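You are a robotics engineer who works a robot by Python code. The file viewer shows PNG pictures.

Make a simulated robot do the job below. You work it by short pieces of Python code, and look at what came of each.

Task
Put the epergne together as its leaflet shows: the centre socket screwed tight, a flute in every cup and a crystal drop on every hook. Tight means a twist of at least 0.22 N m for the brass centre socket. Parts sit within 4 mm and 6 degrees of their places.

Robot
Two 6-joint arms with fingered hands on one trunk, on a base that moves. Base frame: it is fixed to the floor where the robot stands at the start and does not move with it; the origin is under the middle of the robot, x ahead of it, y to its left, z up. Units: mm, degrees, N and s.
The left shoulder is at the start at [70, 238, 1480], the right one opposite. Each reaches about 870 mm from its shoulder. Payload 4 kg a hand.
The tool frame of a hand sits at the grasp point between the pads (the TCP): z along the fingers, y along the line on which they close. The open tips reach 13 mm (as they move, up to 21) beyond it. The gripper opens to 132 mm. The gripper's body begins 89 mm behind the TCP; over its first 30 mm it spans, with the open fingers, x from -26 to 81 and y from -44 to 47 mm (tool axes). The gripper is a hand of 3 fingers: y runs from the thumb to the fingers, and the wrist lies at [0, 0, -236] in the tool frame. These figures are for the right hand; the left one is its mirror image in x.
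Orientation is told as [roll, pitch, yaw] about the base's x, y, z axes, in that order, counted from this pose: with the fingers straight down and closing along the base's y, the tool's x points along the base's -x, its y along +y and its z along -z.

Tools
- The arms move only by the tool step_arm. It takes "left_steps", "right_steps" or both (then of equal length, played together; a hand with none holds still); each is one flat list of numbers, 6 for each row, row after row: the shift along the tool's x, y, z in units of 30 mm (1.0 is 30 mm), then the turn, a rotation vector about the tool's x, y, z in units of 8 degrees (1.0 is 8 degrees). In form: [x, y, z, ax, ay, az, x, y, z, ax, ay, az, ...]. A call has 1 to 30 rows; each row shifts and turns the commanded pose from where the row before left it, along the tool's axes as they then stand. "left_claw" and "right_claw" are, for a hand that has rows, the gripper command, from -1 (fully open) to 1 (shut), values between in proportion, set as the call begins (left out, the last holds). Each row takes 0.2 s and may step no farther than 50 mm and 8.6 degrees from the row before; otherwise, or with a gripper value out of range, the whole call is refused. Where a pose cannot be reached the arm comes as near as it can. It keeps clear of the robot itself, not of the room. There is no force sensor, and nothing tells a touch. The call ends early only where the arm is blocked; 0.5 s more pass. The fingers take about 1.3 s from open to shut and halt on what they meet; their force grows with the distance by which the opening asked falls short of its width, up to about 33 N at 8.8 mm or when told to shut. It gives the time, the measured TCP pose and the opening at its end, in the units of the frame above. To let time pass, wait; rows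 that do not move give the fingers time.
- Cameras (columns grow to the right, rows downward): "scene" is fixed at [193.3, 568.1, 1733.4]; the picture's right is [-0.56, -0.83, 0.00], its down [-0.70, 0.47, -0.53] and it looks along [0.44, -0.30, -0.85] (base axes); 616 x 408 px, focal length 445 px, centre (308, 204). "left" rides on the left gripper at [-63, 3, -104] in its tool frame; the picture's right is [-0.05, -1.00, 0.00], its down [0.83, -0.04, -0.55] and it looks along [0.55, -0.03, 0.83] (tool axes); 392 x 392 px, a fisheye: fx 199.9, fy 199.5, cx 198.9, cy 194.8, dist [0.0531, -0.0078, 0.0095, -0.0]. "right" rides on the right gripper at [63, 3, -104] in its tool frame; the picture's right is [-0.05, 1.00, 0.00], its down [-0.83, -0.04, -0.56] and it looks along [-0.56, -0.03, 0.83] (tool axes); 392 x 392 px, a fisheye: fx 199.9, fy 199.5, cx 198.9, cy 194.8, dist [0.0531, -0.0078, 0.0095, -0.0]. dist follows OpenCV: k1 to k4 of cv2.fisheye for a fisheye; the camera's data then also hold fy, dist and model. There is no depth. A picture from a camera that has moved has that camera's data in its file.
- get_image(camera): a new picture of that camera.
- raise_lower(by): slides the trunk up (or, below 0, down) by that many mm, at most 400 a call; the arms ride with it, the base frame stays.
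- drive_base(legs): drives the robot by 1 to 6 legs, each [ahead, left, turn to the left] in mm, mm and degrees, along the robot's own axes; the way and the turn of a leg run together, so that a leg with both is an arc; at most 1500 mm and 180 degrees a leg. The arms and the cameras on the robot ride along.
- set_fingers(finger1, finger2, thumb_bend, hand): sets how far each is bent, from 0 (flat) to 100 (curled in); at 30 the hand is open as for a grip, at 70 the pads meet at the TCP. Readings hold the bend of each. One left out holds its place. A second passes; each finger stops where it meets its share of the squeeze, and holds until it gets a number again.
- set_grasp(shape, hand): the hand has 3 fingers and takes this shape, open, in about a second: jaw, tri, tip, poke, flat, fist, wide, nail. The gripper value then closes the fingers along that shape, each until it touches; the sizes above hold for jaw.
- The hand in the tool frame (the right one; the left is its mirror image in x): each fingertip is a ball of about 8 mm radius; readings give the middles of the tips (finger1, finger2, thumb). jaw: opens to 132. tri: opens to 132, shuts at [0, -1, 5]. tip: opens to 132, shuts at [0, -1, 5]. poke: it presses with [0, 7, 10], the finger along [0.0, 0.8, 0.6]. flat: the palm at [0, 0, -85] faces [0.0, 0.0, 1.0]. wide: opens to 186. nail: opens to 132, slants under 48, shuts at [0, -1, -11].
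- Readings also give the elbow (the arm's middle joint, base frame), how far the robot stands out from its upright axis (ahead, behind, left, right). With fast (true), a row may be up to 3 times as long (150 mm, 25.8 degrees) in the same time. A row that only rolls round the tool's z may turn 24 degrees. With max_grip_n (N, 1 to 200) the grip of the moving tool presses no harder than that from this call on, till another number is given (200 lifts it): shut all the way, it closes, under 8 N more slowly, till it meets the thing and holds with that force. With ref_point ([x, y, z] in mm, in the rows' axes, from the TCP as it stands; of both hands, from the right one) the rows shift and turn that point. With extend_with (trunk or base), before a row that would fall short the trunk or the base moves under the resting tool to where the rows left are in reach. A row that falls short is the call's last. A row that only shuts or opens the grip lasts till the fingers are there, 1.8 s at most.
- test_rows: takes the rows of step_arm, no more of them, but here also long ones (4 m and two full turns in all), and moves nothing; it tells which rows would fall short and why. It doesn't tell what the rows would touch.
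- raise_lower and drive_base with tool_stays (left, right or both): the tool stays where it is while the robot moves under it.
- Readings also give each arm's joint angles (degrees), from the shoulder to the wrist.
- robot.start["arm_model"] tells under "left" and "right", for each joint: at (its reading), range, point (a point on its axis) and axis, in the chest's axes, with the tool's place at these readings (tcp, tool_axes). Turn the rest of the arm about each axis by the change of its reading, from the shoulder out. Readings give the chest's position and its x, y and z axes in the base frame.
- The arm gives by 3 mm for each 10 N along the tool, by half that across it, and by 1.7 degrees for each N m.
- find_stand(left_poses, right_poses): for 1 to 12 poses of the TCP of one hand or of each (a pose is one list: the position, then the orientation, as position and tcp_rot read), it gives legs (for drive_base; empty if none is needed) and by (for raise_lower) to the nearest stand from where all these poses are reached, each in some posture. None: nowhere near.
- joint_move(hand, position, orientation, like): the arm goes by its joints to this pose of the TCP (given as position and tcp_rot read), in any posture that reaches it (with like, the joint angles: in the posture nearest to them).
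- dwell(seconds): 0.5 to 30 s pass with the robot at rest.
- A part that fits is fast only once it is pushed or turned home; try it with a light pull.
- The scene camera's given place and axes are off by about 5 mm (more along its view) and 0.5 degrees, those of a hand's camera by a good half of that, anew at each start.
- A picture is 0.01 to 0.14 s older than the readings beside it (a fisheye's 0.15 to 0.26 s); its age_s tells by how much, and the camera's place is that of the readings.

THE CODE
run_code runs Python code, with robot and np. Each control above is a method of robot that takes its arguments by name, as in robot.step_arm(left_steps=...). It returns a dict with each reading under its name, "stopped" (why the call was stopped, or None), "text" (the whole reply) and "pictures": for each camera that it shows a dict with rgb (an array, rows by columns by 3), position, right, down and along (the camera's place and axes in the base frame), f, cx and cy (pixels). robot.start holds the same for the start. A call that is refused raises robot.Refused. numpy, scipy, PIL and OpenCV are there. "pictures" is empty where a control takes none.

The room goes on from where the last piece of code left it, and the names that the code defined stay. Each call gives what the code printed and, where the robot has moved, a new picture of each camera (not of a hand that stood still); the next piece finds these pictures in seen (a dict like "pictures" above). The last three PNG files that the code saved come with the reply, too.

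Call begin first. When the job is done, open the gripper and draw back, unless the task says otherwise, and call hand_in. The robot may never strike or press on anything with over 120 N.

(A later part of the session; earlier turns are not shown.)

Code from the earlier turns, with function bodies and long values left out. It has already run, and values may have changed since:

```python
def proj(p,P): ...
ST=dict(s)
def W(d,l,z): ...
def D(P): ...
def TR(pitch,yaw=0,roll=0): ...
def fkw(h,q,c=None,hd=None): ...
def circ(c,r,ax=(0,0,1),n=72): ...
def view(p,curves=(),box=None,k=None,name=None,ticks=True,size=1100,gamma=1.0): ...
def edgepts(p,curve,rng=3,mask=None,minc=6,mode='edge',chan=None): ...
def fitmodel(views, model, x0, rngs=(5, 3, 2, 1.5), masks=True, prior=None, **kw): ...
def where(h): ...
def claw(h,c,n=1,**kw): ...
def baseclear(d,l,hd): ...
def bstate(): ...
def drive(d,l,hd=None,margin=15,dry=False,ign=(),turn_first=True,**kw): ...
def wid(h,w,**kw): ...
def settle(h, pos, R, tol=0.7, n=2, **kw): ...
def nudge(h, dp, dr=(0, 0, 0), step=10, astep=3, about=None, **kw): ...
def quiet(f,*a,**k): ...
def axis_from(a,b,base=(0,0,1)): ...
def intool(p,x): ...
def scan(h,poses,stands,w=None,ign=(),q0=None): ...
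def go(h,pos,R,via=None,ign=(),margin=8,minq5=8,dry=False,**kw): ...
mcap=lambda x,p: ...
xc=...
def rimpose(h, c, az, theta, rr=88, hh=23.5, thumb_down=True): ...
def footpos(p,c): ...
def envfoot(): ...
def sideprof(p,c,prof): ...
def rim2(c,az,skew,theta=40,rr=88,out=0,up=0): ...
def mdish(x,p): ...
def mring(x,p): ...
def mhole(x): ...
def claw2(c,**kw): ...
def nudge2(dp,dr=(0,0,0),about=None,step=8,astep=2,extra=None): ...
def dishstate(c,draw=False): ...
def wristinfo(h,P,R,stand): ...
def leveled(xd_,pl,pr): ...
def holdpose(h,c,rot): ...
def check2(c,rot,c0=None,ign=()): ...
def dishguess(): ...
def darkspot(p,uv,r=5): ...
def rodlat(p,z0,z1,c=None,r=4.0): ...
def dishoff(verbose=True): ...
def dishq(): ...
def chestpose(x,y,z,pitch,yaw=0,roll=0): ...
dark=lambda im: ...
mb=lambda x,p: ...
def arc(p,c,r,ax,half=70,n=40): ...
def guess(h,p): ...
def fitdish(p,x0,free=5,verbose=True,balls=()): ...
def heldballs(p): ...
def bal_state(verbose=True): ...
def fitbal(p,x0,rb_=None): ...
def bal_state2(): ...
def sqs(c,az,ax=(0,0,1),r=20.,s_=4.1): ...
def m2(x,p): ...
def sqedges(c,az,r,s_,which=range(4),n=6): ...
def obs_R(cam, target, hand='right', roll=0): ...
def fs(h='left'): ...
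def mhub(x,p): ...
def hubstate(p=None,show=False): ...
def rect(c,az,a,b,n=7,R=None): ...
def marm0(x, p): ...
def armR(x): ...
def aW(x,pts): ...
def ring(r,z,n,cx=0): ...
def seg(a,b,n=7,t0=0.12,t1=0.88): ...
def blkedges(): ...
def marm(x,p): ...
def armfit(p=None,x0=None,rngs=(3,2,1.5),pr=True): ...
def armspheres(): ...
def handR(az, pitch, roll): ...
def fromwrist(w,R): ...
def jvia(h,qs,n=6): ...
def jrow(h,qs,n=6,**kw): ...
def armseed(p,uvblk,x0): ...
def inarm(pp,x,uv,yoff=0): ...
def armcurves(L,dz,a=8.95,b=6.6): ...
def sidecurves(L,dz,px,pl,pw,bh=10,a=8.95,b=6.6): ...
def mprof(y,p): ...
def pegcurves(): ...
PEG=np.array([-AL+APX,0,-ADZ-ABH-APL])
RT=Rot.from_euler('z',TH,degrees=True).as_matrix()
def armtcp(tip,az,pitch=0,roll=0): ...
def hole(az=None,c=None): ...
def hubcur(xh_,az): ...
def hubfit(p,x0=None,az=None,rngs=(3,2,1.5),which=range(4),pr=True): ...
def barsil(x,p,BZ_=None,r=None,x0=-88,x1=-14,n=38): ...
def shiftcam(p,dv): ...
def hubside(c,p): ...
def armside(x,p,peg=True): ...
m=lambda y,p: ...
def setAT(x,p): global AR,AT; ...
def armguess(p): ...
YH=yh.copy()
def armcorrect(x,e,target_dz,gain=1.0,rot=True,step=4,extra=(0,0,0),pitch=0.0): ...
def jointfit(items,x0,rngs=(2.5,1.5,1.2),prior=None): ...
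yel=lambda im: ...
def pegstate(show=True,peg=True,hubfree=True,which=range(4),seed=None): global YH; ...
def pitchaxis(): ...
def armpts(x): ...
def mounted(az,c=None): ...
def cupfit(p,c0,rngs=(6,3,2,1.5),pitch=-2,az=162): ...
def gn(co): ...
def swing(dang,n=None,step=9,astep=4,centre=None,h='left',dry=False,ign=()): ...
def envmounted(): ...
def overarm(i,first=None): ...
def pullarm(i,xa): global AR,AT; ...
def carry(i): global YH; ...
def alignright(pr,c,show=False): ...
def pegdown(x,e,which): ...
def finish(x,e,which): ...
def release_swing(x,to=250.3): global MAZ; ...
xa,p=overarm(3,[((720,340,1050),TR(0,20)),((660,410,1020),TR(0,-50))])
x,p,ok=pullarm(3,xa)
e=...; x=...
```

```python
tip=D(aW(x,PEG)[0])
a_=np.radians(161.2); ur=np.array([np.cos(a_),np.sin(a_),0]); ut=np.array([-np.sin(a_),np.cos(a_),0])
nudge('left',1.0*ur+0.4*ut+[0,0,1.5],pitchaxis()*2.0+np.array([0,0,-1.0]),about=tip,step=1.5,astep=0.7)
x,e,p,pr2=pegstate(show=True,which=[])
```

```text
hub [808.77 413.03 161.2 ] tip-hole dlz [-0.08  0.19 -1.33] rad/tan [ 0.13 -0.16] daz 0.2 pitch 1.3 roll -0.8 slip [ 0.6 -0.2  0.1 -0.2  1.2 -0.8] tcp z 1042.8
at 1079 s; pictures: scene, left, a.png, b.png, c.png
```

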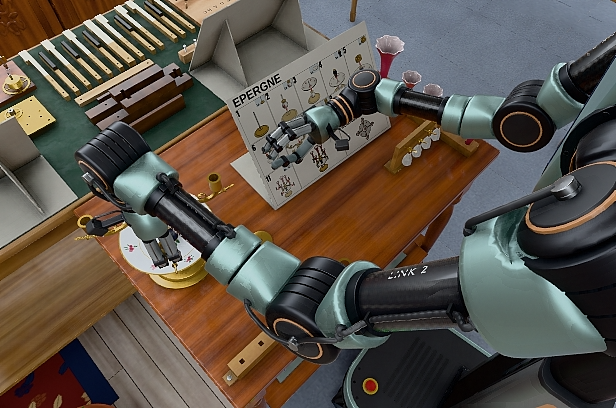

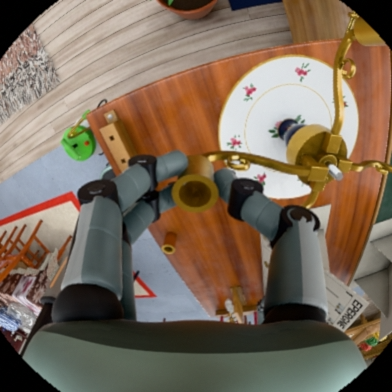

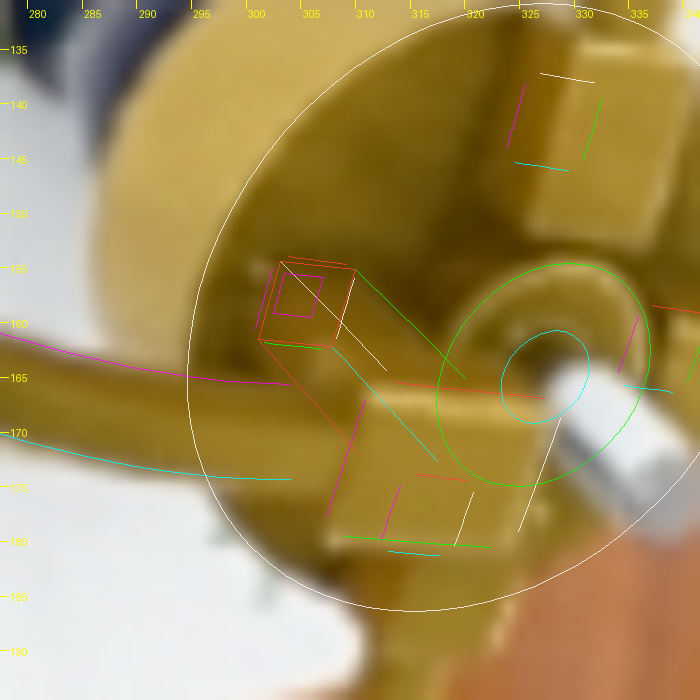

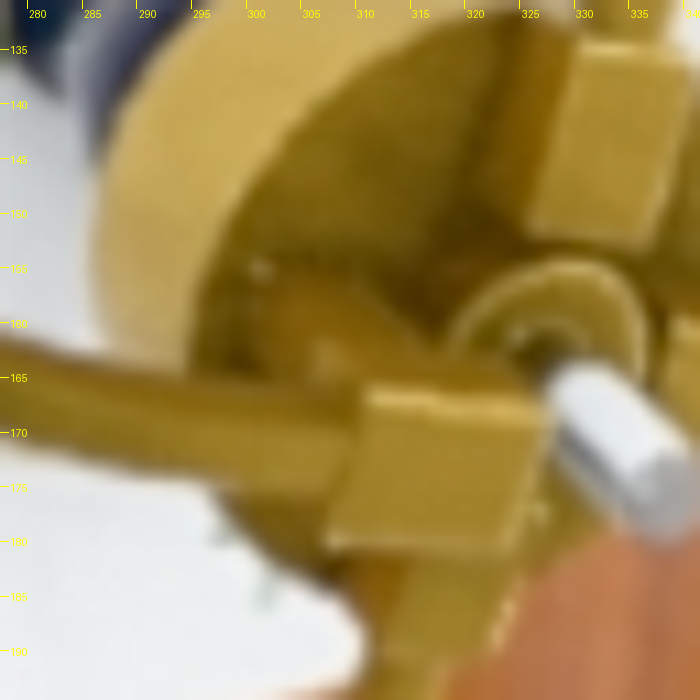

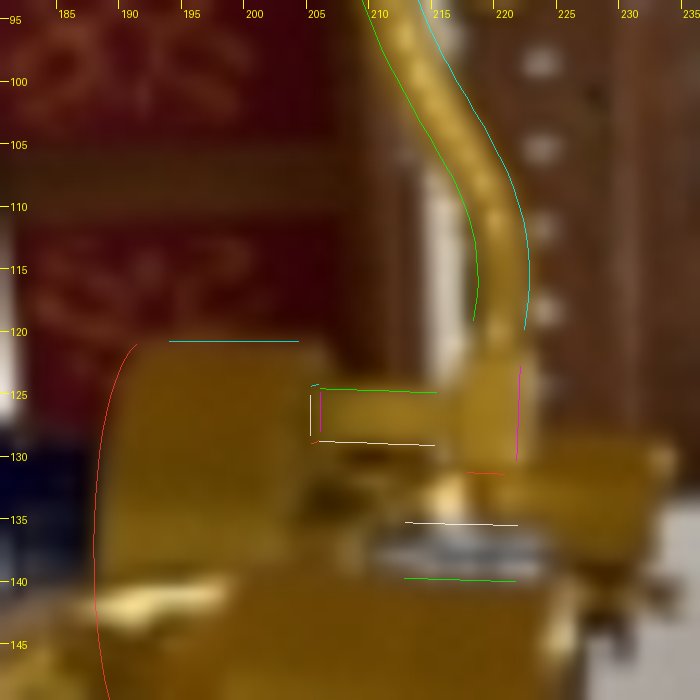

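```python
x,e,p,pr2=pegdown(x,e,[])
if e[2]<-21: x,e,p,pr2=finish(x,e,[])
```

```text
hub [810.36 411.97 161.2 ] tip-hole dlz [ 0.32  1.07 -4.42] rad/tan [ 0.04 -1.12] daz 0.8 pitch 1.3 roll -1.1 slip [ 0.  -0.7 -0.9  0.6  0.  -0.4] tcp z 1040.7
hub [809.53 412.87 161.2 ] tip-hole dlz [ 0.03  1.05 -7.57] rad/tan [ 0.31 -1.  ] daz 0.7 pitch 1.4 roll -0.9 slip [ 0.1  0.5  0.7 -0.1  0.   0.2] tcp z 1036.9
hub [809.6 412.  161.2] tip-hole dlz [ -0.53   0.83 -12.39] rad/tan [ 0.77 -0.61] daz 1.2 pitch 2.6 roll 0.4 slip [0.9 0.2 0.1 0.5 1.2 1.3] tcp z 1034.0
hub [809.82 412.59 161.2 ] tip-hole dlz [ -1.34   0.65 -16.91] rad/tan [ 1.48 -0.18] daz 0.7 pitch 3.2 roll 0.3 slip [-0.1  0.2  0.3 -0.5  0.7 -0.1] tcp z 1030.4
hub [809.32 412.7  161.2 ] tip-hole dlz [ -1.39   1.01 -19.14] rad/tan [ 1.64 -0.51] daz 0.7 pitch 3.1 roll 0.4 slip [ 0.1  0.1  0.2  0.  -0.1  0. ] tcp z 1027.7
hub [809.39 412.84 161.2 ] tip-hole dlz [ -1.82   0.87 -21.28] rad/tan [ 2.   -0.24] daz 0.1 pitch 3.1 roll 0.1 slip [-0.1  0.2  0.2 -0.6 -0.1 -0.3] tcp z 1025.2
hub [809.43 412.42 161.2 ] tip-hole dlz [ -0.45   0.85 -21.71] rad/tan [ 0.7  -0.66] daz 0.9 pitch 1.7 roll 0.2 slip [-0.5 -0.1 -0.2  0.9 -1.3  0.2] tcp z 1022.7
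hub [809.1  413.41 161.2 ] tip-hole dlz [ -0.65   0.58 -22.92] rad/tan [ 0.8  -0.34] daz 0.5 pitch 1.8 roll 0.1 slip [-0.5  0.  -0.  -0.3  0.  -0.2] tcp z 1021.6
hub [809.   413.31 161.2 ] tip-hole dlz [ -0.43   0.69 -22.79] rad/tan [ 0.63 -0.51] daz 0.7 pitch 1.7 roll 0.2 slip [-0.  -0.  -0.   0.2 -0.1  0. ] tcp z 1021.6
hub [807.94 412.72 161.2 ] tip-hole dlz [  1.     0.2  -22.66] rad/tan [-0.88 -0.51] daz 1.1 pitch 0.8 roll 0.3 slip [-0.1  0.5  0.7  0.3 -0.9  0.1] tcp z 1019.5
hub [808.74 413.08 161.2 ] tip-hole dlz [ -0.06   0.45 -23.36] rad/tan [ 0.2  -0.41] daz 0.7 pitch 0.4 roll -0.5 slip [-0.9 -0.7 -1.3 -0.5 -0.5 -0.7] tcp z 1019.4
hub [808.71 413.33 161.2 ] tip-hole dlz [  0.85   0.13 -22.92] rad/tan [-0.76 -0.4 ] daz 0.5 pitch -0.4 roll -0.5 slip [-0.1  0.1  0.4 -0.1 -0.8 -0.1] tcp z 1018.1
hub [808.81 413.14 161.2 ] tip-hole dlz [  1.22   0.16 -22.36] rad/tan [-1.11 -0.55] daz 0.7 pitch -0.8 roll -0.5 slip [ 0.  -0.2 -0.2  0.2 -0.4 -0. ] tcp z 1018.2
at 1100 s; pictures: scene, left, a.png, b.png, c.png
```

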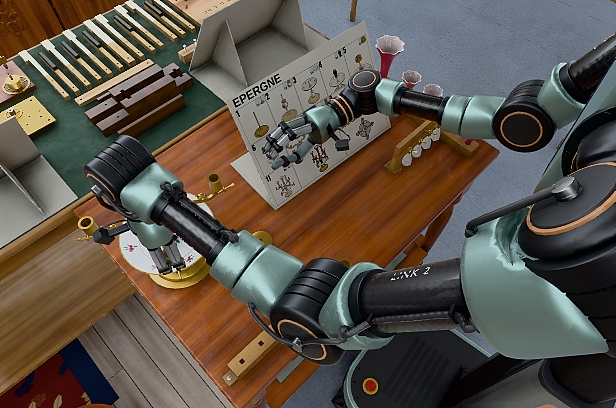

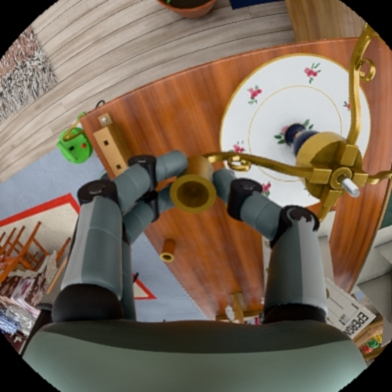

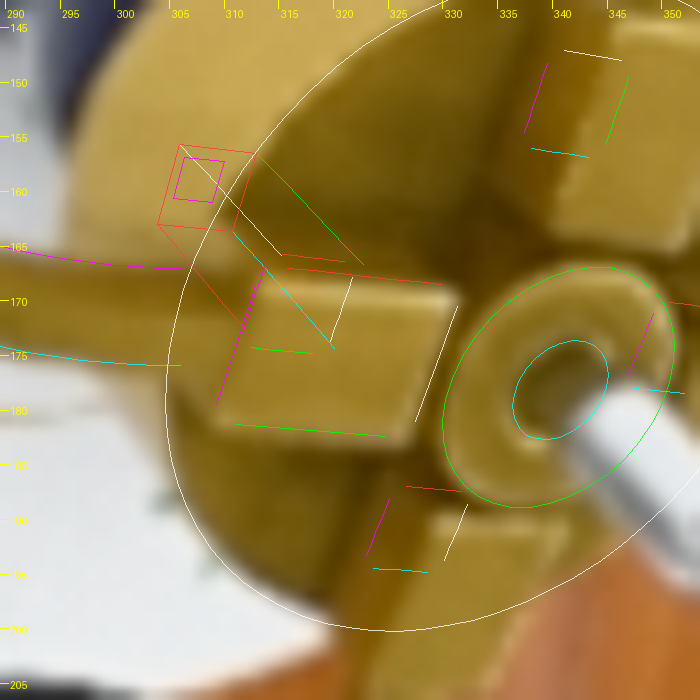

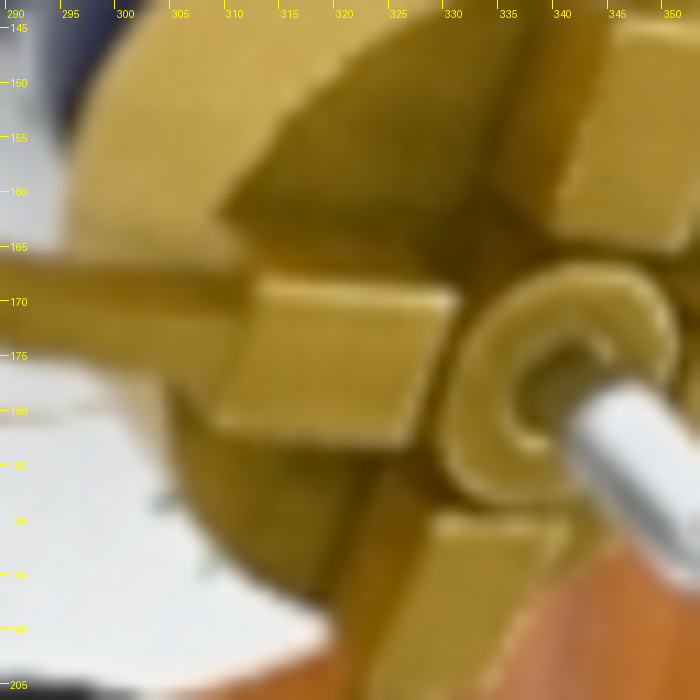

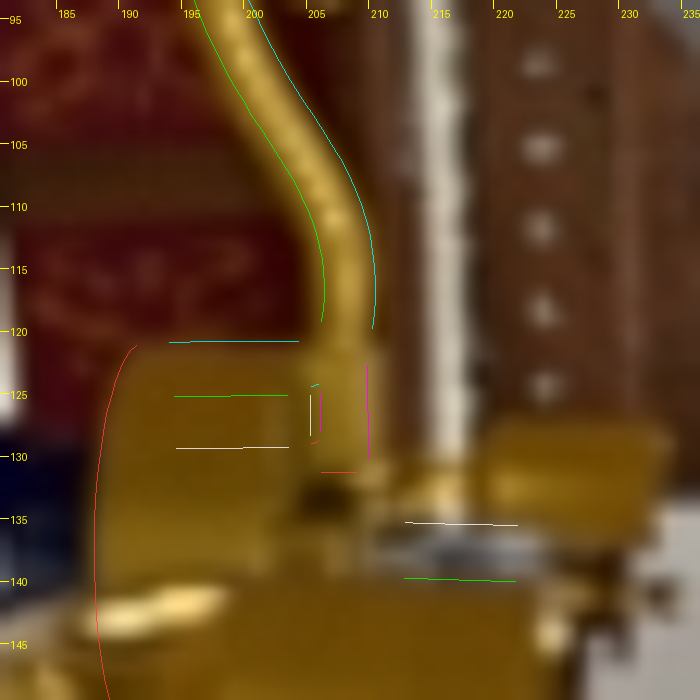

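```python
def cupfit(p,c0,rngs=(6,3,2,1.5),pitch=-2,az=162,zfix=None):
    best=None
    for dz in (0,3,-3):
        y=quiet(fitmodel,[p],lambda y,p:marm([*y,az,pitch,0],p)[:2],np.array(c0)+[0,0,dz],rngs=rngs)
        sc=0
        for cv in marm([*y,az,pitch,0],p)[:2]:
            e_,n_,ok_=edgepts(p,cv,1.5); d_=np.abs(((proj(p,cv)-e_)*n_).sum(1)); sc+=(ok_&(d_<0.5)).sum()
        if best is None or sc>best[0]: best=(sc,y)
    if best[0]<45: print('weak cup fit',best[0])
    return best[1]
c,p=release_swing(x,to=196)
```

```text
cup after release [ 693.81  452.73 1030.29]
in tool [  0.13   3.01 -11.84]
[ 693.23  379.11 1031.22] in tool [  0.55   4.42 -11.13] 197.30700205042393 120.31791255830737
[np.float64(467.30700205042393), np.float64(377.30700205042393), np.float64(287.30700205042393), np.float64(197.30700205042393)]
at 1114 s; pictures: scene, left
```

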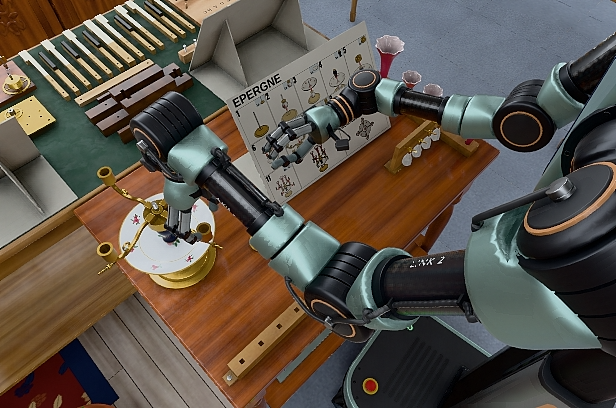

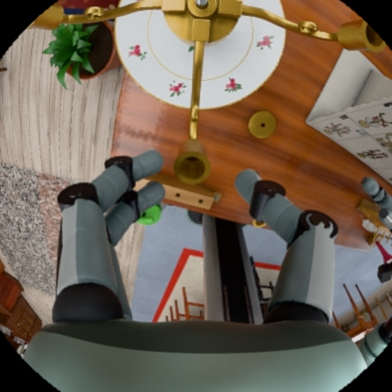

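```python
Rc=TR(0,-117.7)
scan('left',[((711.9,255.2,793),Rc),((711.9,255.2,900),Rc),((730,290,1050),Rc),((808,415,1040),Rc),((808,415,1005),Rc)],[(207,25,1,1420),(207,25,1,1400),(215,25,0,1410),(215,25,0,1440)],w=65)
scan('left',[((521.3,169.6,820),TR(0,-160)),((521.3,169.6,950),TR(0,-160))],[(215,25,0,1440),(150,-40,0,1460),(207,0,-8,1460)],w=50)
for s in [(207,25,1),(215,25,0)]: print(baseclear(*s))
```

```text
(207, 25, 1, 1420) err 24 [ 20.  -2.   0.  57.  -2. -77. -28.] [  41.   16.    0.   59.   12. -101.  -37.] minq5 77 {'table': (-0.1, 'fing'), 'cap': (5.1, 'fing'), 'm1': (9.4, 'fing'), 'm2': (9.5, 'fing'), 'hub': (11.0, 'fing'), 'm0': (15.2, 'fing'), 'm3': (15.3, 'fing'), 'rod': (28.1, 'fing'), 'leaflet': (38.9, 'fing'), 'bal': (40.5, 'fing')}
(207, 25, 1, 1400) err 35 [ 19.  -2.   0.  63.  -2. -81. -28.] [  42.   17.    0.   61.   13. -104.  -37.] minq5 81 {'table': (-0.1, 'fing'), 'cap': (5.1, 'fing'), 'm1': (9.4, 'fing'), 'm2': (9.5, 'fing'), 'hub': (11.0, 'fing'), 'm0': (15.2, 'fing'), 'm3': (15.3, 'fing'), 'rod': (28.1, 'fing'), 'leaflet': (38.9, 'fing'), 'bal': (40.5, 'fing')}
(215, 25, 0, 1410) err 32 [ 17.  -1.   0.  64.  -1. -80. -27.] [  39.   18.    0.   64.   15. -104.  -36.] minq5 80 {'table': (-0.1, 'fing'), 'cap': (5.1, 'fing'), 'm1': (9.4, 'fing'), 'm2': (9.5, 'fing'), 'hub': (11.0, 'fing'), 'm0': (15.2, 'fing'), 'm3': (15.3, 'fing'), 'rod': (28.1, 'fing'), 'leaflet': (38.9, 'fing'), 'bal': (40.5, 'fing')}
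(215, 25, 0, 1440) err 15 [ 19.  -1.   0.  55.  -1. -74. -27.] [ 38.  18.   0.  60.  14. -99. -36.] minq5 74 {'table': (-0.1, 'fing'), 'cap': (5.1, 'fing'), 'm1': (9.4, 'fing'), 'm2': (9.5, 'fing'), 'hub': (11.0, 'fing'), 'm0': (15.2, 'fing'), 'm3': (15.3, 'fing'), 'rod': (28.1, 'fing'), 'leaflet': (38.9, 'fing'), 'bal': (40.5, 'fing')}
(215, 25, 0, 1440) err 16 [-19. -18.   0.  99. -17. -80. -73.] [ -19.  -23.    0.  122.  -19. -102.  -82.] minq5 80 {'socket': (10.1, 'fing'), 'table': (26.5, 'fing')}
(150, -40, 0, 1460) err 0 [ -6.  -4.   0.  86.  -4. -80. -70.] [  -8.   -7.    0.  111.   -7. -104.  -73.] minq5 80 {'socket': (10.1, 'fing'), 'table': (26.5, 'fing')}
(207, 0, -8, 1460) err 0 [-21.  -5.   0.  99.  -5. -78. -63.] [ -23.   -9.    0.  124.   -8. -101.  -67.] minq5 78 {'socket': (10.1, 'fing'), 'table': (26.5, 'fing')}
30.302703016468385
31.41460200185436
at 1114 s; pictures: none, as the robot has not moved
```

```python
scan('left',[((711.9,255.2,793),Rc),((711.9,255.2,900),Rc),((725,275,1040),Rc),((808,415,1040),Rc),((808,415,1005),Rc)],[(215,25,0,1478),(215,25,0,1465)],w=65)
QR2=np.array([10,14,0,95,60,-50,-95.])
print(D(fkw('right',QR2)[0]))
jrow('right',[QR2],dry=True)
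where('left')
```

```text
(215, 25, 0, 1478) err 0 [ 24.  -1.   0.  39.  -1. -63. -27.] [ 38.  17.   0.  54.  13. -93. -37.] minq5 63 {'table': (-0.1, 'fing'), 'cap': (5.1, 'fing'), 'm1': (9.4, 'fing'), 'm2': (9.5, 'fing'), 'hub': (11.0, 'fing'), 'm0': (15.2, 'fing'), 'm3': (15.3, 'fing'), 'rod': (28.1, 'fing'), 'leaflet': (38.9, 'fing'), 'bal': (40.5, 'fing')}
(215, 25, 0, 1465) err 0 [ 22.  -1.   0.  45.  -1. -67. -27.] [ 38.  17.   0.  56.  14. -95. -37.] minq5 67 {'table': (-0.1, 'fing'), 'cap': (5.1, 'fing'), 'm1': (9.4, 'fing'), 'm2': (9.5, 'fing'), 'hub': (11.0, 'fing'), 'm0': (15.2, 'fing'), 'm3': (15.3, 'fing'), 'rod': (28.1, 'fing'), 'leaflet': (38.9, 'fing'), 'bal': (40.5, 'fing')}
[ 864.56  -45.1  1148.45]
err 0.0 minq5 50 dq 2 qend [ 10.  14.   0.  95.  60. -50. -95.] clear {}
left dlz [ 694.5  375.8 1054.8] rpy [-0.3  0.1 16.5] w 45.7 q [24.6, 3.4, 0.0, 87.9, 3.7, -112.4, 98.4]
at 1114 s; pictures: scene
```

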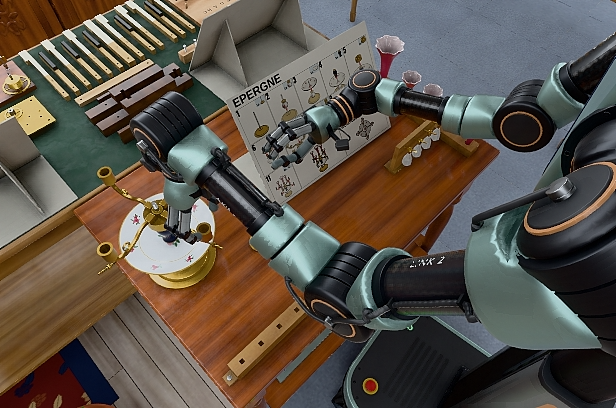

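```python
QR2=np.array([10,14,0,110,60,-50,-95.])
jrow('right',[QR2])
go('left',(715,345,1060),TR(0,-110),via=[((705,360,1060),TR(0,-45))])
drive(215,25,0)
print(bstate()); where('left')
wid('left',72)
go('left',(711.9,255.2,850),Rc,via=[((725,265,1045),Rc),((711.9,255.2,980),Rc)])
p=fs()
xc=fitmodel([p],mcap,[711.9,255.2]); view(p,mcap(xc,p),(198,150,50),name='a.png',size=800)
```

```text
base clear 6 {'left': {'m3': (22.3, 'fing', 0), 'm2': (54.0, 'fing', 0)}, 'right': {}}
Traceback (most recent call last):
  File "code199", line 4, in <module>
    drive(215,25,0)
    ~~~~~^^^^^^^^^^
  File "code37", line 27, in drive
    if bad and not dry: raise RuntimeError('drive bad')
                        ^^^^^^^^^^^^^^^^^^^^^^^^^^^^^^^
RuntimeError: drive bad
at 1122 s; pictures: scene, right, left
```

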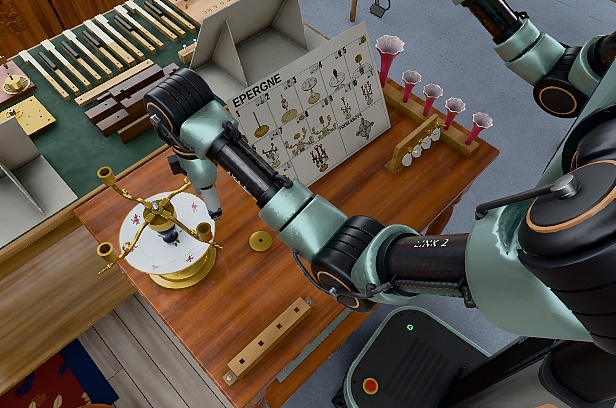

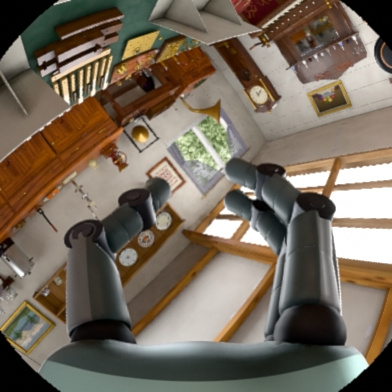

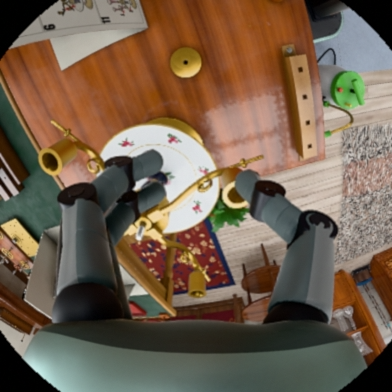

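```python
drive(200,25,8,dry=True)
drive(200,25,8)
drive(215,25,0,dry=True)
```

```text
base clear 24 {'left': {'m3': (22.3, 'fing', 0)}, 'right': {}}
base d 198 l 26 heading 8.1 chest z 1479
base clear 25 {'left': {'m3': (36.5, 'fing', 0), 'm2': (57.9, 'fing', 0)}, 'right': {}}
at 1123 s; pictures: scene, right, left
```

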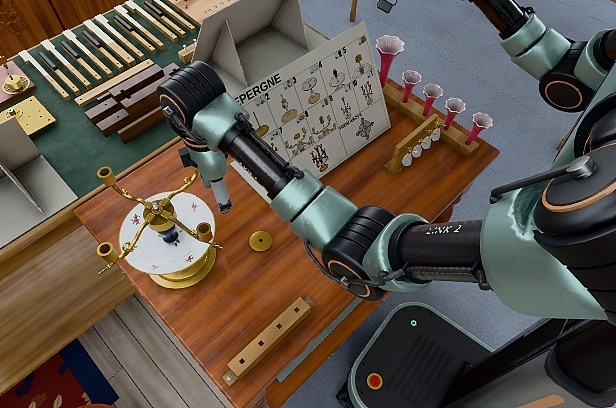

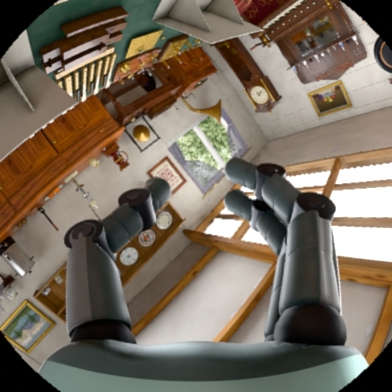

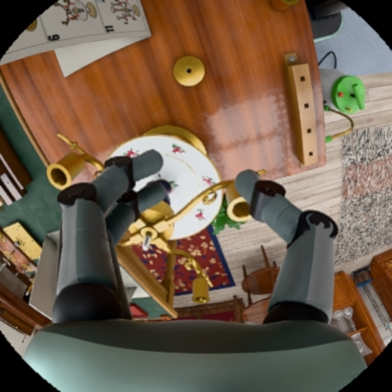

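```python
drive(215,25,0)
print(bstate()); where('left')
go('left',(711.9,255.2,850),Rc,via=[((722,262,1040),Rc),((711.9,255.2,980),Rc)])
wid('left',72)
p=fs()
xc=fitmodel([p],mcap,[711.9,255.2]); view(p,mcap(xc,p),(198,150,50),name='a.png',size=800)
```

```text
base d 219 l 18 heading 0.0 chest z 1479
[219.09  18.2    0.  ]
left dlz [ 772.2  248.9 1058.5] rpy [  -0.4    0.2 -118.2] w 45.7 q [27.7, -2.0, 0.0, 84.1, -2.2, -111.7, -28.2]
fit [711.17 255.48] sd [0.08 0.1 ] n 116 med 0.21
at 1128 s; pictures: scene, right, left, a.png
```

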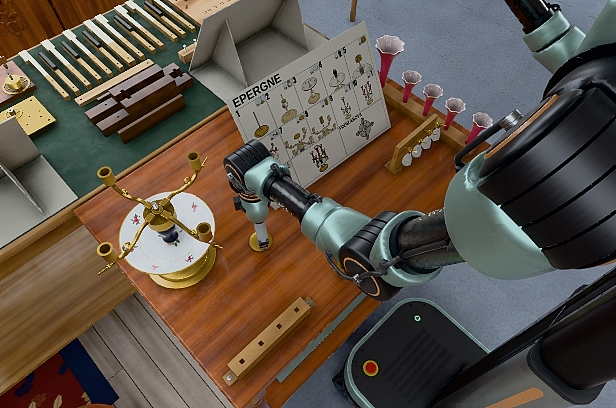

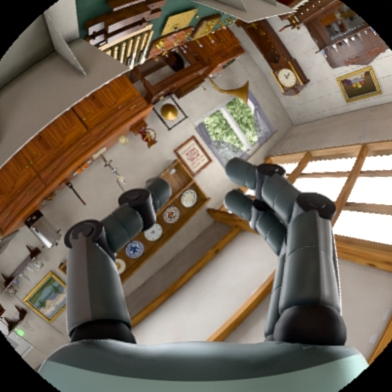

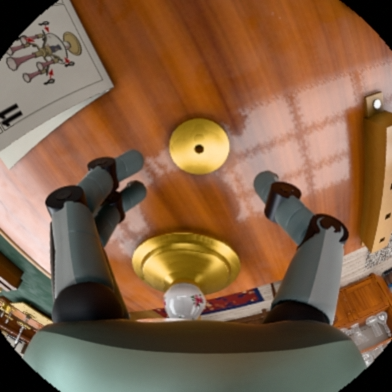

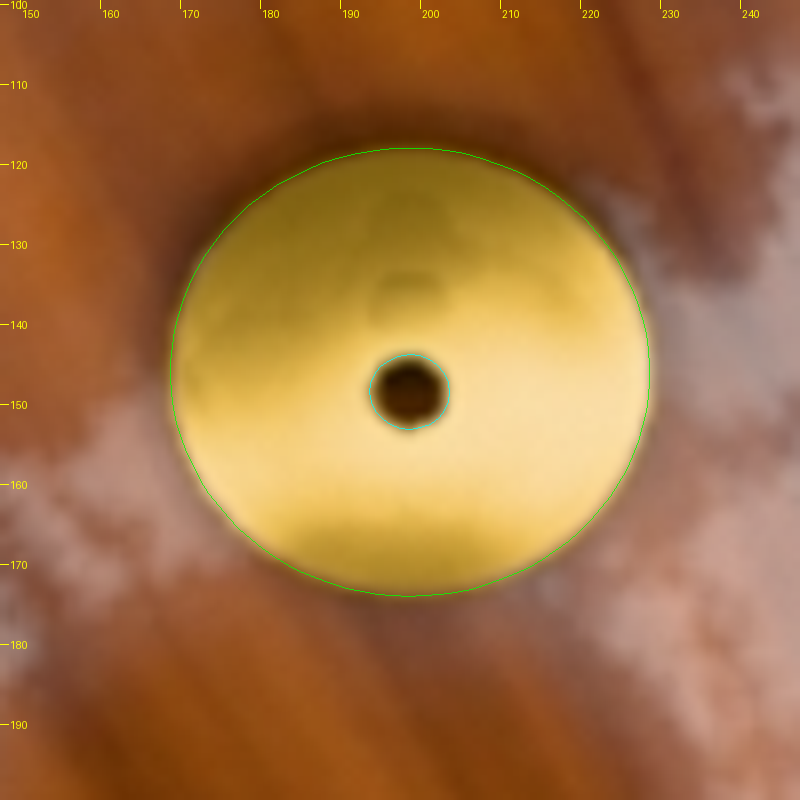

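```python
wid('left',64)
tg=np.r_[xc,797]-1.0*(RT.T@Rc[:,1])
go('left',tg,Rc,ign=('cap','table'),step=15)
settle('left',tg,Rc)
def mcap5(x,p):
    ax=axis_from(x[3],x[4]); c=W(*x[:3])   # c: centre of the rim's top edge
    return [circ(c,27.4,ax,n=72),circ(c+CH*ax,4.3,ax,n=24)]
CH=2.5
p=fs()
y=fitmodel([p],lambda y,p:[circ(W(*y[:3]),27.4,n=72),circ(W(y[0],y[1],y[2]+y[3]),y[4],n=24)],[*xc,787.5,2.5,4.4])
where('left'); print(ST['left_fingertips'], p['R'].T@(W(*y[:3])-p['P']))
view(p,[circ(W(*y[:3]),27.4,n=72),circ(W(y[0],y[1],y[2]+y[3]),y[4],n=24),circ(W(y[0],y[1],780),27.4)],(198,175,75),name='a.png',size=900)
```

```text
fit [712.29 254.76 787.46   3.11   4.21] sd [0.07 0.11 0.22 0.24 0.08] n 98 med 0.09
left dlz [711.1 255.1 797.5] rpy [   0.     0.  -117.8] w 64.0 q [21.3, -0.6, 0.0, 44.6, -0.6, -65.8, -27.3]
[[-11.9, 39.6, 5.0], [11.7, 39.7, 5.6], [0.6, -40.4, 4.4]] [ 0.22  1.25 10.27]
at 1134 s; pictures: scene, left, a.png
```

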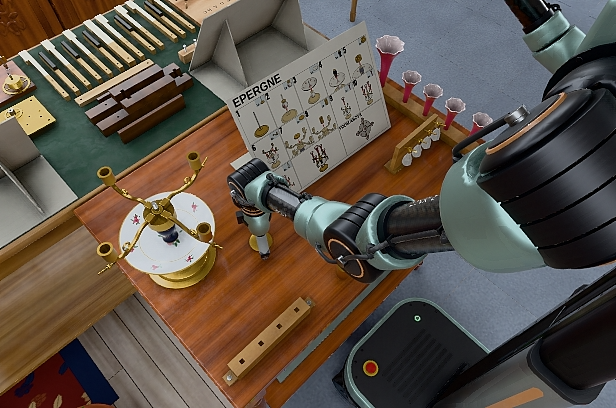

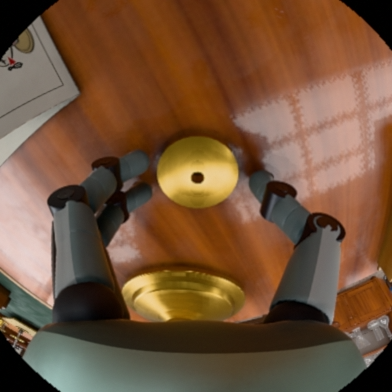

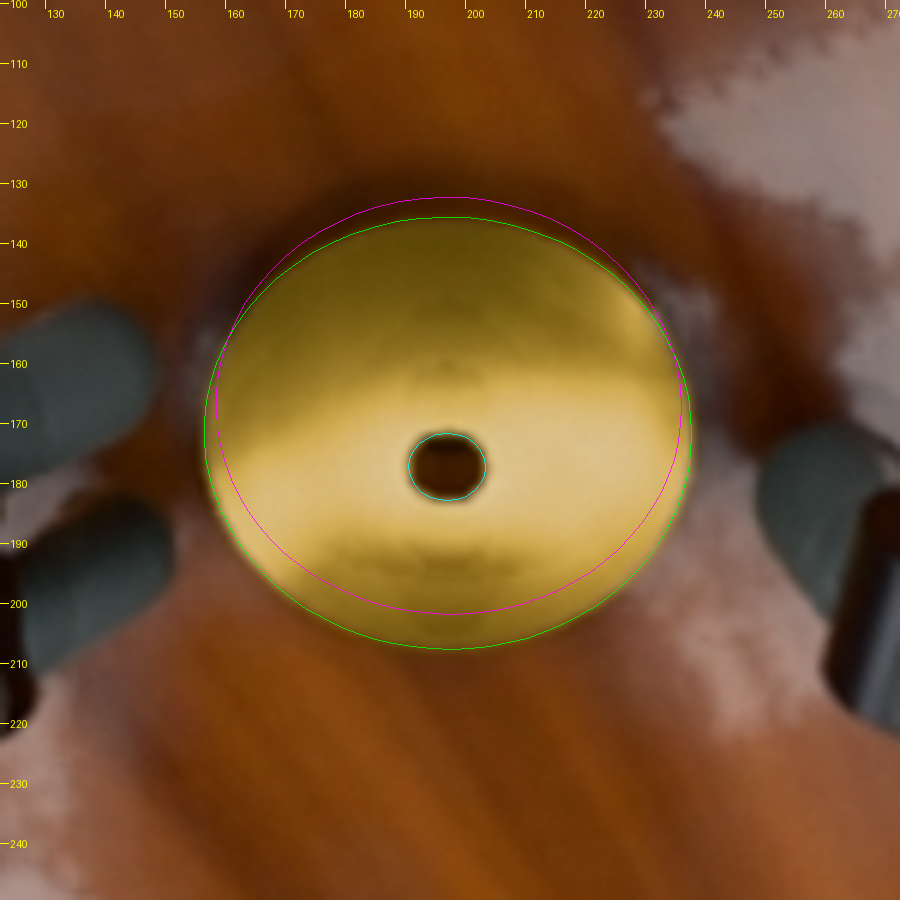

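```python
CH=3.1
nudge('left',(0,0,-5.0),step=2)
where('left')
claw('left',1.0,max_grip_n=5); where('left'); w0=ST['left_width']; print(ST['left_fingertips'])
wid('left',w0-3.0,max_grip_n=33); where('left')
nudge('left',(0,0,12),step=3)
p=fs(); x=fitmodel([p],mcap5,[*y[:2],799.5,0,0]); OT,OA=intool(p,x); print(OT,OA,ST['left_fingertips'])
view(p,mcap5(x,p),(198,175,75),name='a.png',size=800)
```

```text
left dlz [710.5 256.6 793. ] rpy [   0.1    0.1 -117.8] w 64.1 q [22.1, -0.5, 0.0, 42.7, -0.6, -64.5, -27.3]
left dlz [712.5 255.8 794.9] rpy [   0.3    0.2 -117.8] w 50.9 q [22.0, -0.5, 0.0, 42.9, -0.4, -64.5, -27.4]
[[-12.5, 35.7, 6.1], [11.8, 33.3, 5.3], [0.2, -35.0, 4.8]]
left dlz [711.8 256.4 793.6] rpy [   0.1    0.1 -117.8] w 48.2 q [22.1, -0.6, 0.0, 42.6, -0.6, -64.6, -27.3]
fit [709.44 251.23 807.55 -18.08  13.54] sd [0.29 0.25 0.59 1.31 2.62] n 45 med 0.29
[-4.42 -0.01 -3.2 ] [-0.06  0.37 -0.93] [[-12.5, 32.5, 5.5], [12.5, 30.4, 5.4], [-0.4, -33.5, 3.9]]
at 1138 s; pictures: scene, left, a.png
```

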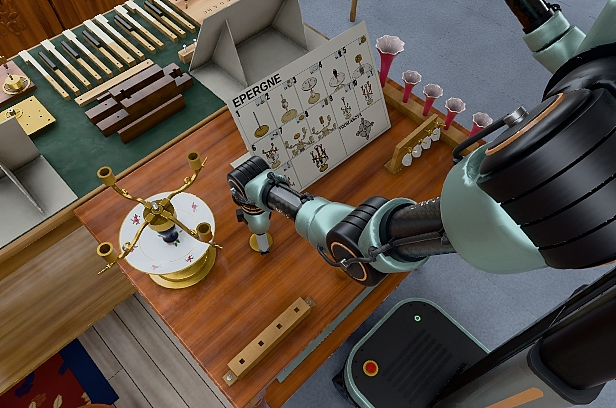

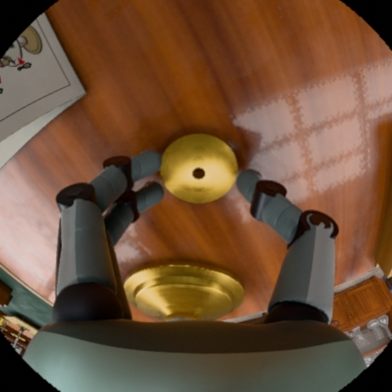

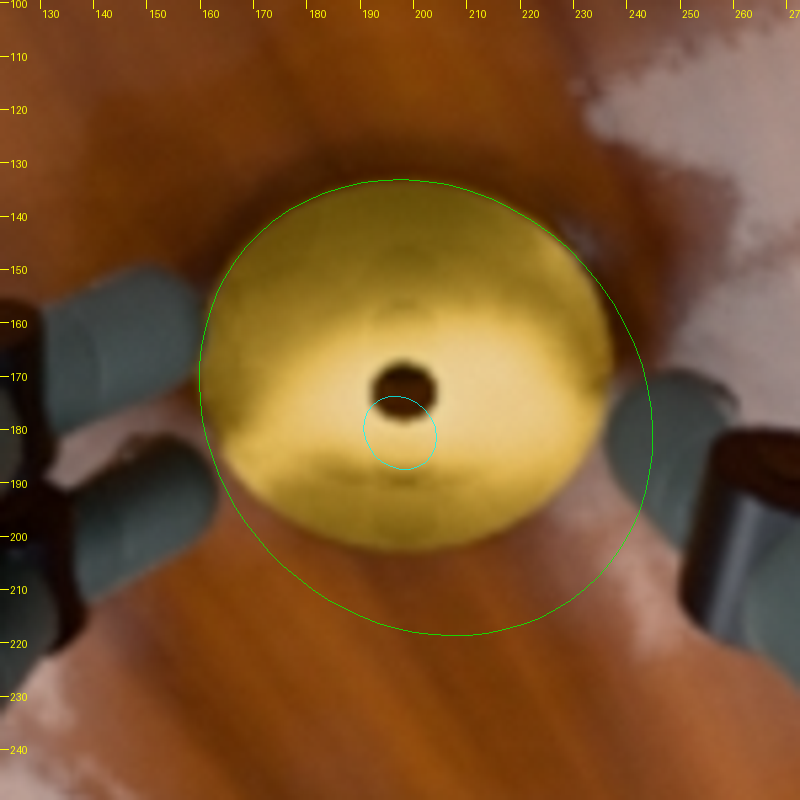

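```python
import linecache
wid('left',60)
p=fs(); y=fitmodel([p],lambda y,p:[circ(W(*y[:3]),27.4,n=72),circ(W(y[0],y[1],y[2]+3.1),4.25,n=24)],[712.3,255,787.5],rngs=(4,2,1.5))
ct=p['R'].T@(W(*y[:3])-p['P']); print(ct)
nudge('left',RT.T@p['R']@(ct-[0,1.2,8.0]),step=3)
p=fs(); y=fitmodel([p],lambda y,p:[circ(W(*y[:3]),27.4,n=72),circ(W(y[0],y[1],y[2]+3.1),4.25,n=24)],y)
ct=p['R'].T@(W(*y[:3])-p['P']); print(ct)
nudge('left',RT.T@p['R']@(ct-[0,1.2,5.2]),step=1.5)
p=fs(); y=fitmodel([p],lambda y,p:[circ(W(*y[:3]),27.4,n=72),circ(W(y[0],y[1],y[2]+3.1),4.25,n=24)],y)
ct=p['R'].T@(W(*y[:3])-p['P']); print(ct,ST['left_fingertips'])
wid('left',44.5,max_grip_n=33); where('left'); print(ST['left_fingertips'])
p=fs(); y=fitmodel([p],lambda y,p:[circ(W(*y[:3]),27.4,n=72),circ(W(y[0],y[1],y[2]+3.1),4.25,n=24)],y)
ct=p['R'].T@(W(*y[:3])-p['P']); print(ct)
nudge('left',(0,0,8),step=2)
where('left'); print(ST['left_fingertips'])
p=fs(); y=fitmodel([p],lambda y,p:[circ(W(*y[:3]),27.4,n=72),circ(W(y[0],y[1],y[2]+3.1),4.25,n=24)],y+[0,0,4],rngs=(5,3,2,1.5))
print(p['R'].T@(W(*y[:3])-p['P']))
view(p,[circ(W(*y[:3]),27.4,n=72),circ(W(y[0],y[1],y[2]+3.1),4.25,n=24)],(198,175,75),name='a.png',size=800)
```

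```text
fit [712.35 255.58 786.95] sd [0.07 0.12 0.24] n 98 med 0.10
[ 0.59  0.47 17.4 ]
fit [711.96 255.45 787.48] sd [0.08 0.12 0.22] n 98 med 0.11
[-0.18  1.39  7.56]
fit [711.71 254.99 788.14] sd [0.07 0.11 0.21] n 98 med 0.10
[-0.15  0.73  6.77] [[-12.3, 37.2, 5.3], [12.0, 36.7, 4.7], [-0.2, -39.0, 4.2]]
left dlz [711.5 255.2 795. ] rpy [   0.3    0.1 -117.8] w 46.7 q [21.9, -0.5, 0.0, 43.0, -0.5, -64.5, -27.4]
[[-12.6, 32.3, 5.9], [11.8, 30.9, 5.3], [0.4, -29.9, 3.0]]
fit [712.5  254.55 787.96] sd [0.08 0.13 0.25] n 85 med 0.08
[0.03 1.13 7.22]
left dlz [710.  255.9 801.5] rpy [   0.     0.  -117.8] w 38.6 q [20.6, -0.5, 0.0, 46.4, -0.6, -66.9, -27.4]
[[-11.8, 25.6, 4.9], [11.8, 25.0, 4.8], [0.6, -26.7, 3.5]]
fit [709.91 256.75 787.75] sd [0.09 0.15 0.29] n 80 med 0.14
[ 0.73 -0.49 14.11]
at 1145 s; pictures: scene, left, a.png
```

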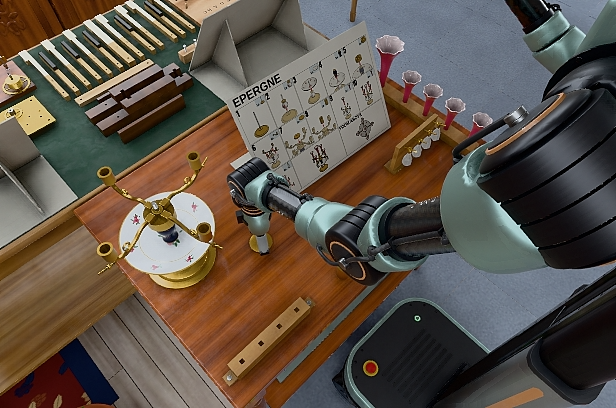

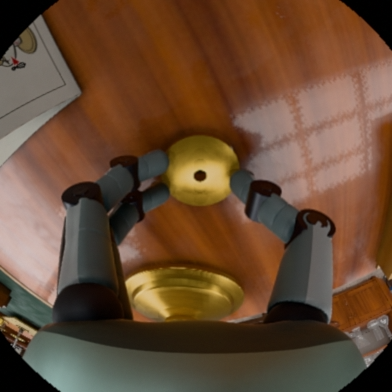

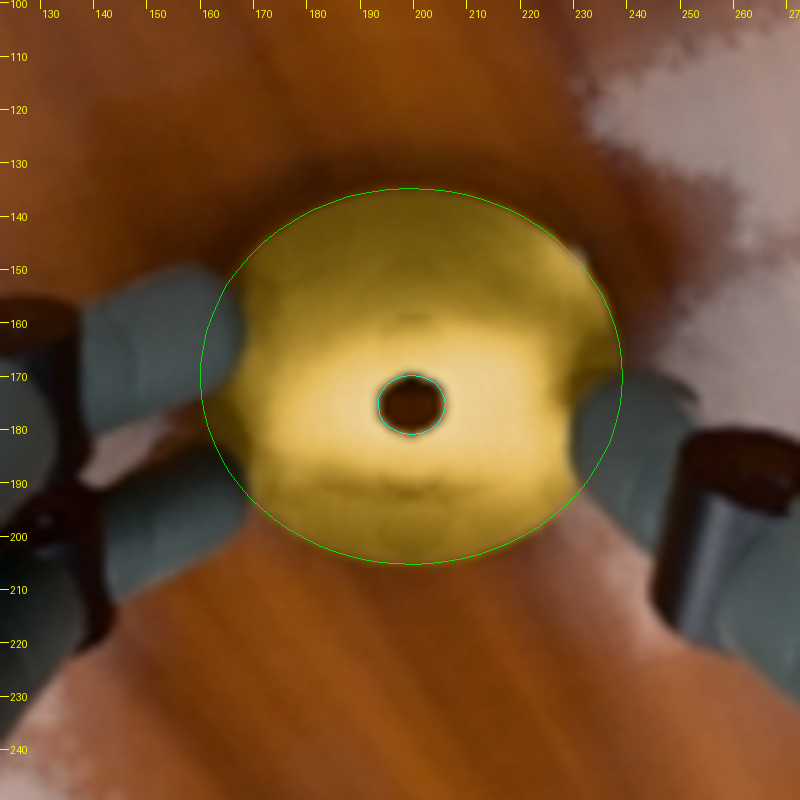

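```python
wid('left',62)
def capst(y0,rngs=(3,2,1.5),show=False):
    p=fs(); m=lambda y,p:[circ(W(*y[:3]),27.4,n=72),circ(W(y[0],y[1],y[2]+3.1),4.25,n=24)]
    y=quiet(fitmodel,[p],m,y0,rngs=rngs); ct=p['R'].T@(W(*y[:3])-p['P'])
    print('cap',y,'in tool',ct,'tcp z %.1f'%D(p['P'])[2],'w',ST['left_width'],ST['left_fingertips'],ST['left_tcp_rot'])
    if show: view(p,m(y,p),(198,175,75),name='a.png',size=800)
    return y,ct,p
y,ct,p=capst(y)
nudge('left',RT.T@p['R']@(ct-[0,1.2,8.5]),step=3)
for i in range(6):
    y,ct,p=capst(y)
    nudge('left',(0,0,-1.2),step=1.2)
y,ct,p=capst(y,show=True)
```

```text
cap [709.9  256.58 788.11] in tool [ 0.6  -0.66 13.85] tcp z 802.0 w 61.4 [[-12.2, 38.9, 5.1], [12.0, 39.2, 4.9], [-0.1, -39.7, 4.0]] [0.0, 0.0, -107.9]
cap [709.63 257.   787.5 ] in tool [0.14 1.14 7.56] tcp z 795.1 w 61.3 [[-12.2, 38.9, 5.1], [12.0, 39.2, 4.9], [-0.1, -39.7, 4.0]] [0.0, 0.0, -107.9]
cap [709.55 257.16 787.24] in tool [0.25 1.05 7.31] tcp z 794.5 w 61.3 [[-12.2, 38.9, 5.1], [12.0, 39.2, 4.9], [-0.1, -39.7, 4.0]] [0.1, 0.1, -107.9]
cap [709.75 257.15 786.78] in tool [0.16 0.89 6.79] tcp z 793.6 w 61.6 [[-12.2, 38.9, 5.1], [11.4, 39.8, 5.2], [-0.1, -39.7, 4.0]] [0.1, 0.0, -108.0]
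cap [709.59 256.24 787.36] in tool [0.06 0.65 6.93] tcp z 794.3 w 61.7 [[-12.6, 38.4, 5.6], [11.4, 39.8, 5.2], [-0.1, -39.7, 4.0]] [0.4, 0.0, -108.0]
cap [709.59 256.89 787.57] in tool [-0.02 -0.22  6.73] tcp z 794.3 w 62.9 [[-11.2, 40.1, 4.6], [11.6, 38.4, 5.3], [0.1, -41.0, 3.9]] [0.4, -0.1, -108.0]
cap [709.86 256.38 786.09] in tool [-0.07 -0.65  6.69] tcp z 792.8 w 62.7 [[-11.2, 40.1, 4.6], [11.9, 38.7, 5.3], [-0.1, -40.3, 4.0]] [0.5, -0.2, -108.0]
cap [709.57 256.97 786.9 ] in tool [-0.13 -1.02  6.69] tcp z 793.6 w 62.3 [[-11.2, 40.1, 4.6], [11.9, 38.7, 5.3], [-0.1, -40.3, 4.0]] [0.4, -0.1, -108.0]
at 1154 s; pictures: scene, left, a.png
```

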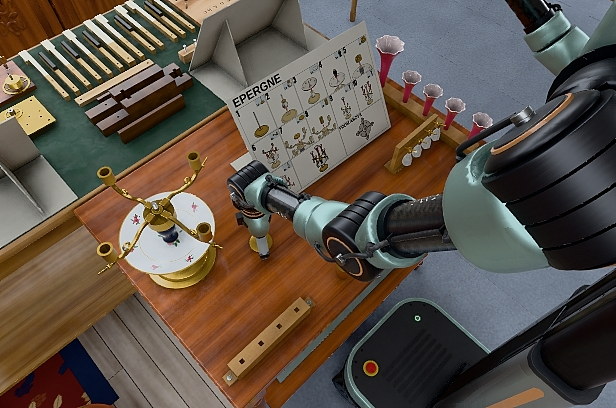

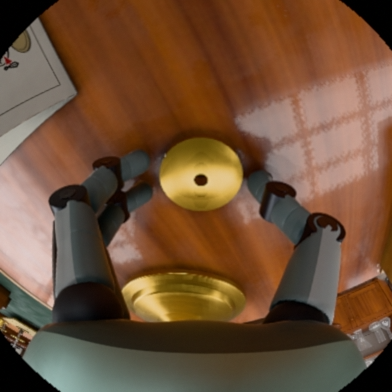

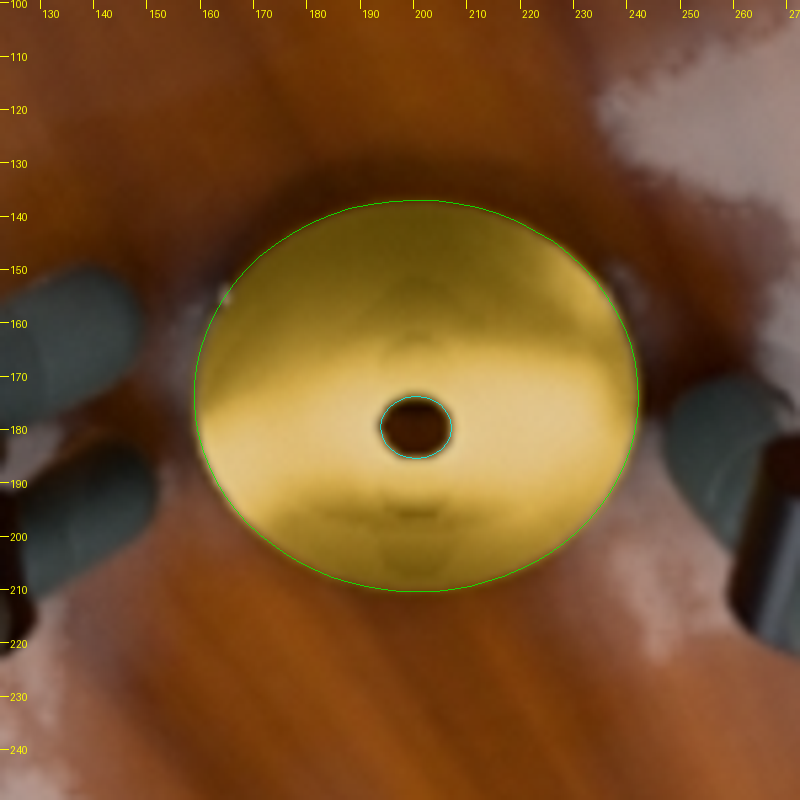

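```python
nudge('left',(0,0,6.5),step=2)
y,ct,p=capst(y)
xax=RT.T@p['R'][:,0]
# thumb is at -y; to lower it (towards +z of the tool) turn about -x
nudge('left',RT.T@p['R']@(ct-[0,1.0,ct[2]]),-1.4*xax,step=2,astep=1)
y,ct,p=capst(y); print((RT.T@p['R'])[:,1])
nudge('left',(0,0,-(ct[2]-6.0)-1.8),step=1.2)
y,ct,p=capst(y)
wid('left',45.5,max_grip_n=33)
y,ct,p=capst(y,show=True)
```

```text
cap [709.64 256.47 787.32] in tool [-0.1   0.53  7.31] tcp z 794.6 w 62.5 [[-11.6, 38.4, 5.5], [12.5, 39.9, 5.1], [0.2, -39.8, 3.7]] [0.0, -0.2, -108.1]
cap [709.73 256.68 787.74] in tool [0.78 1.88 7.48] tcp z 795.2 w 62.3 [[-11.6, 38.4, 5.5], [12.4, 39.3, 4.6], [0.2, -39.8, 3.7]] [1.3, -0.3, -107.9]
[ 0.88 -0.47  0.02]
cap [709.52 256.49 786.83] in tool [0.65 1.05 7.18] tcp z 794.0 w 62.0 [[-11.6, 38.4, 5.5], [12.4, 39.3, 4.6], [0.1, -39.9, 4.3]] [0.8, -0.2, -108.0]
cap [710.91 261.56 780.59] in tool [ 4.32 -1.   17.15] tcp z 797.8 w 41.5 [[-12.2, 24.0, 3.7], [12.3, 25.3, 1.7], [0.0, -26.1, 1.1]] [1.2, -0.1, -107.9]
at 1160 s; pictures: scene, left, a.png
```

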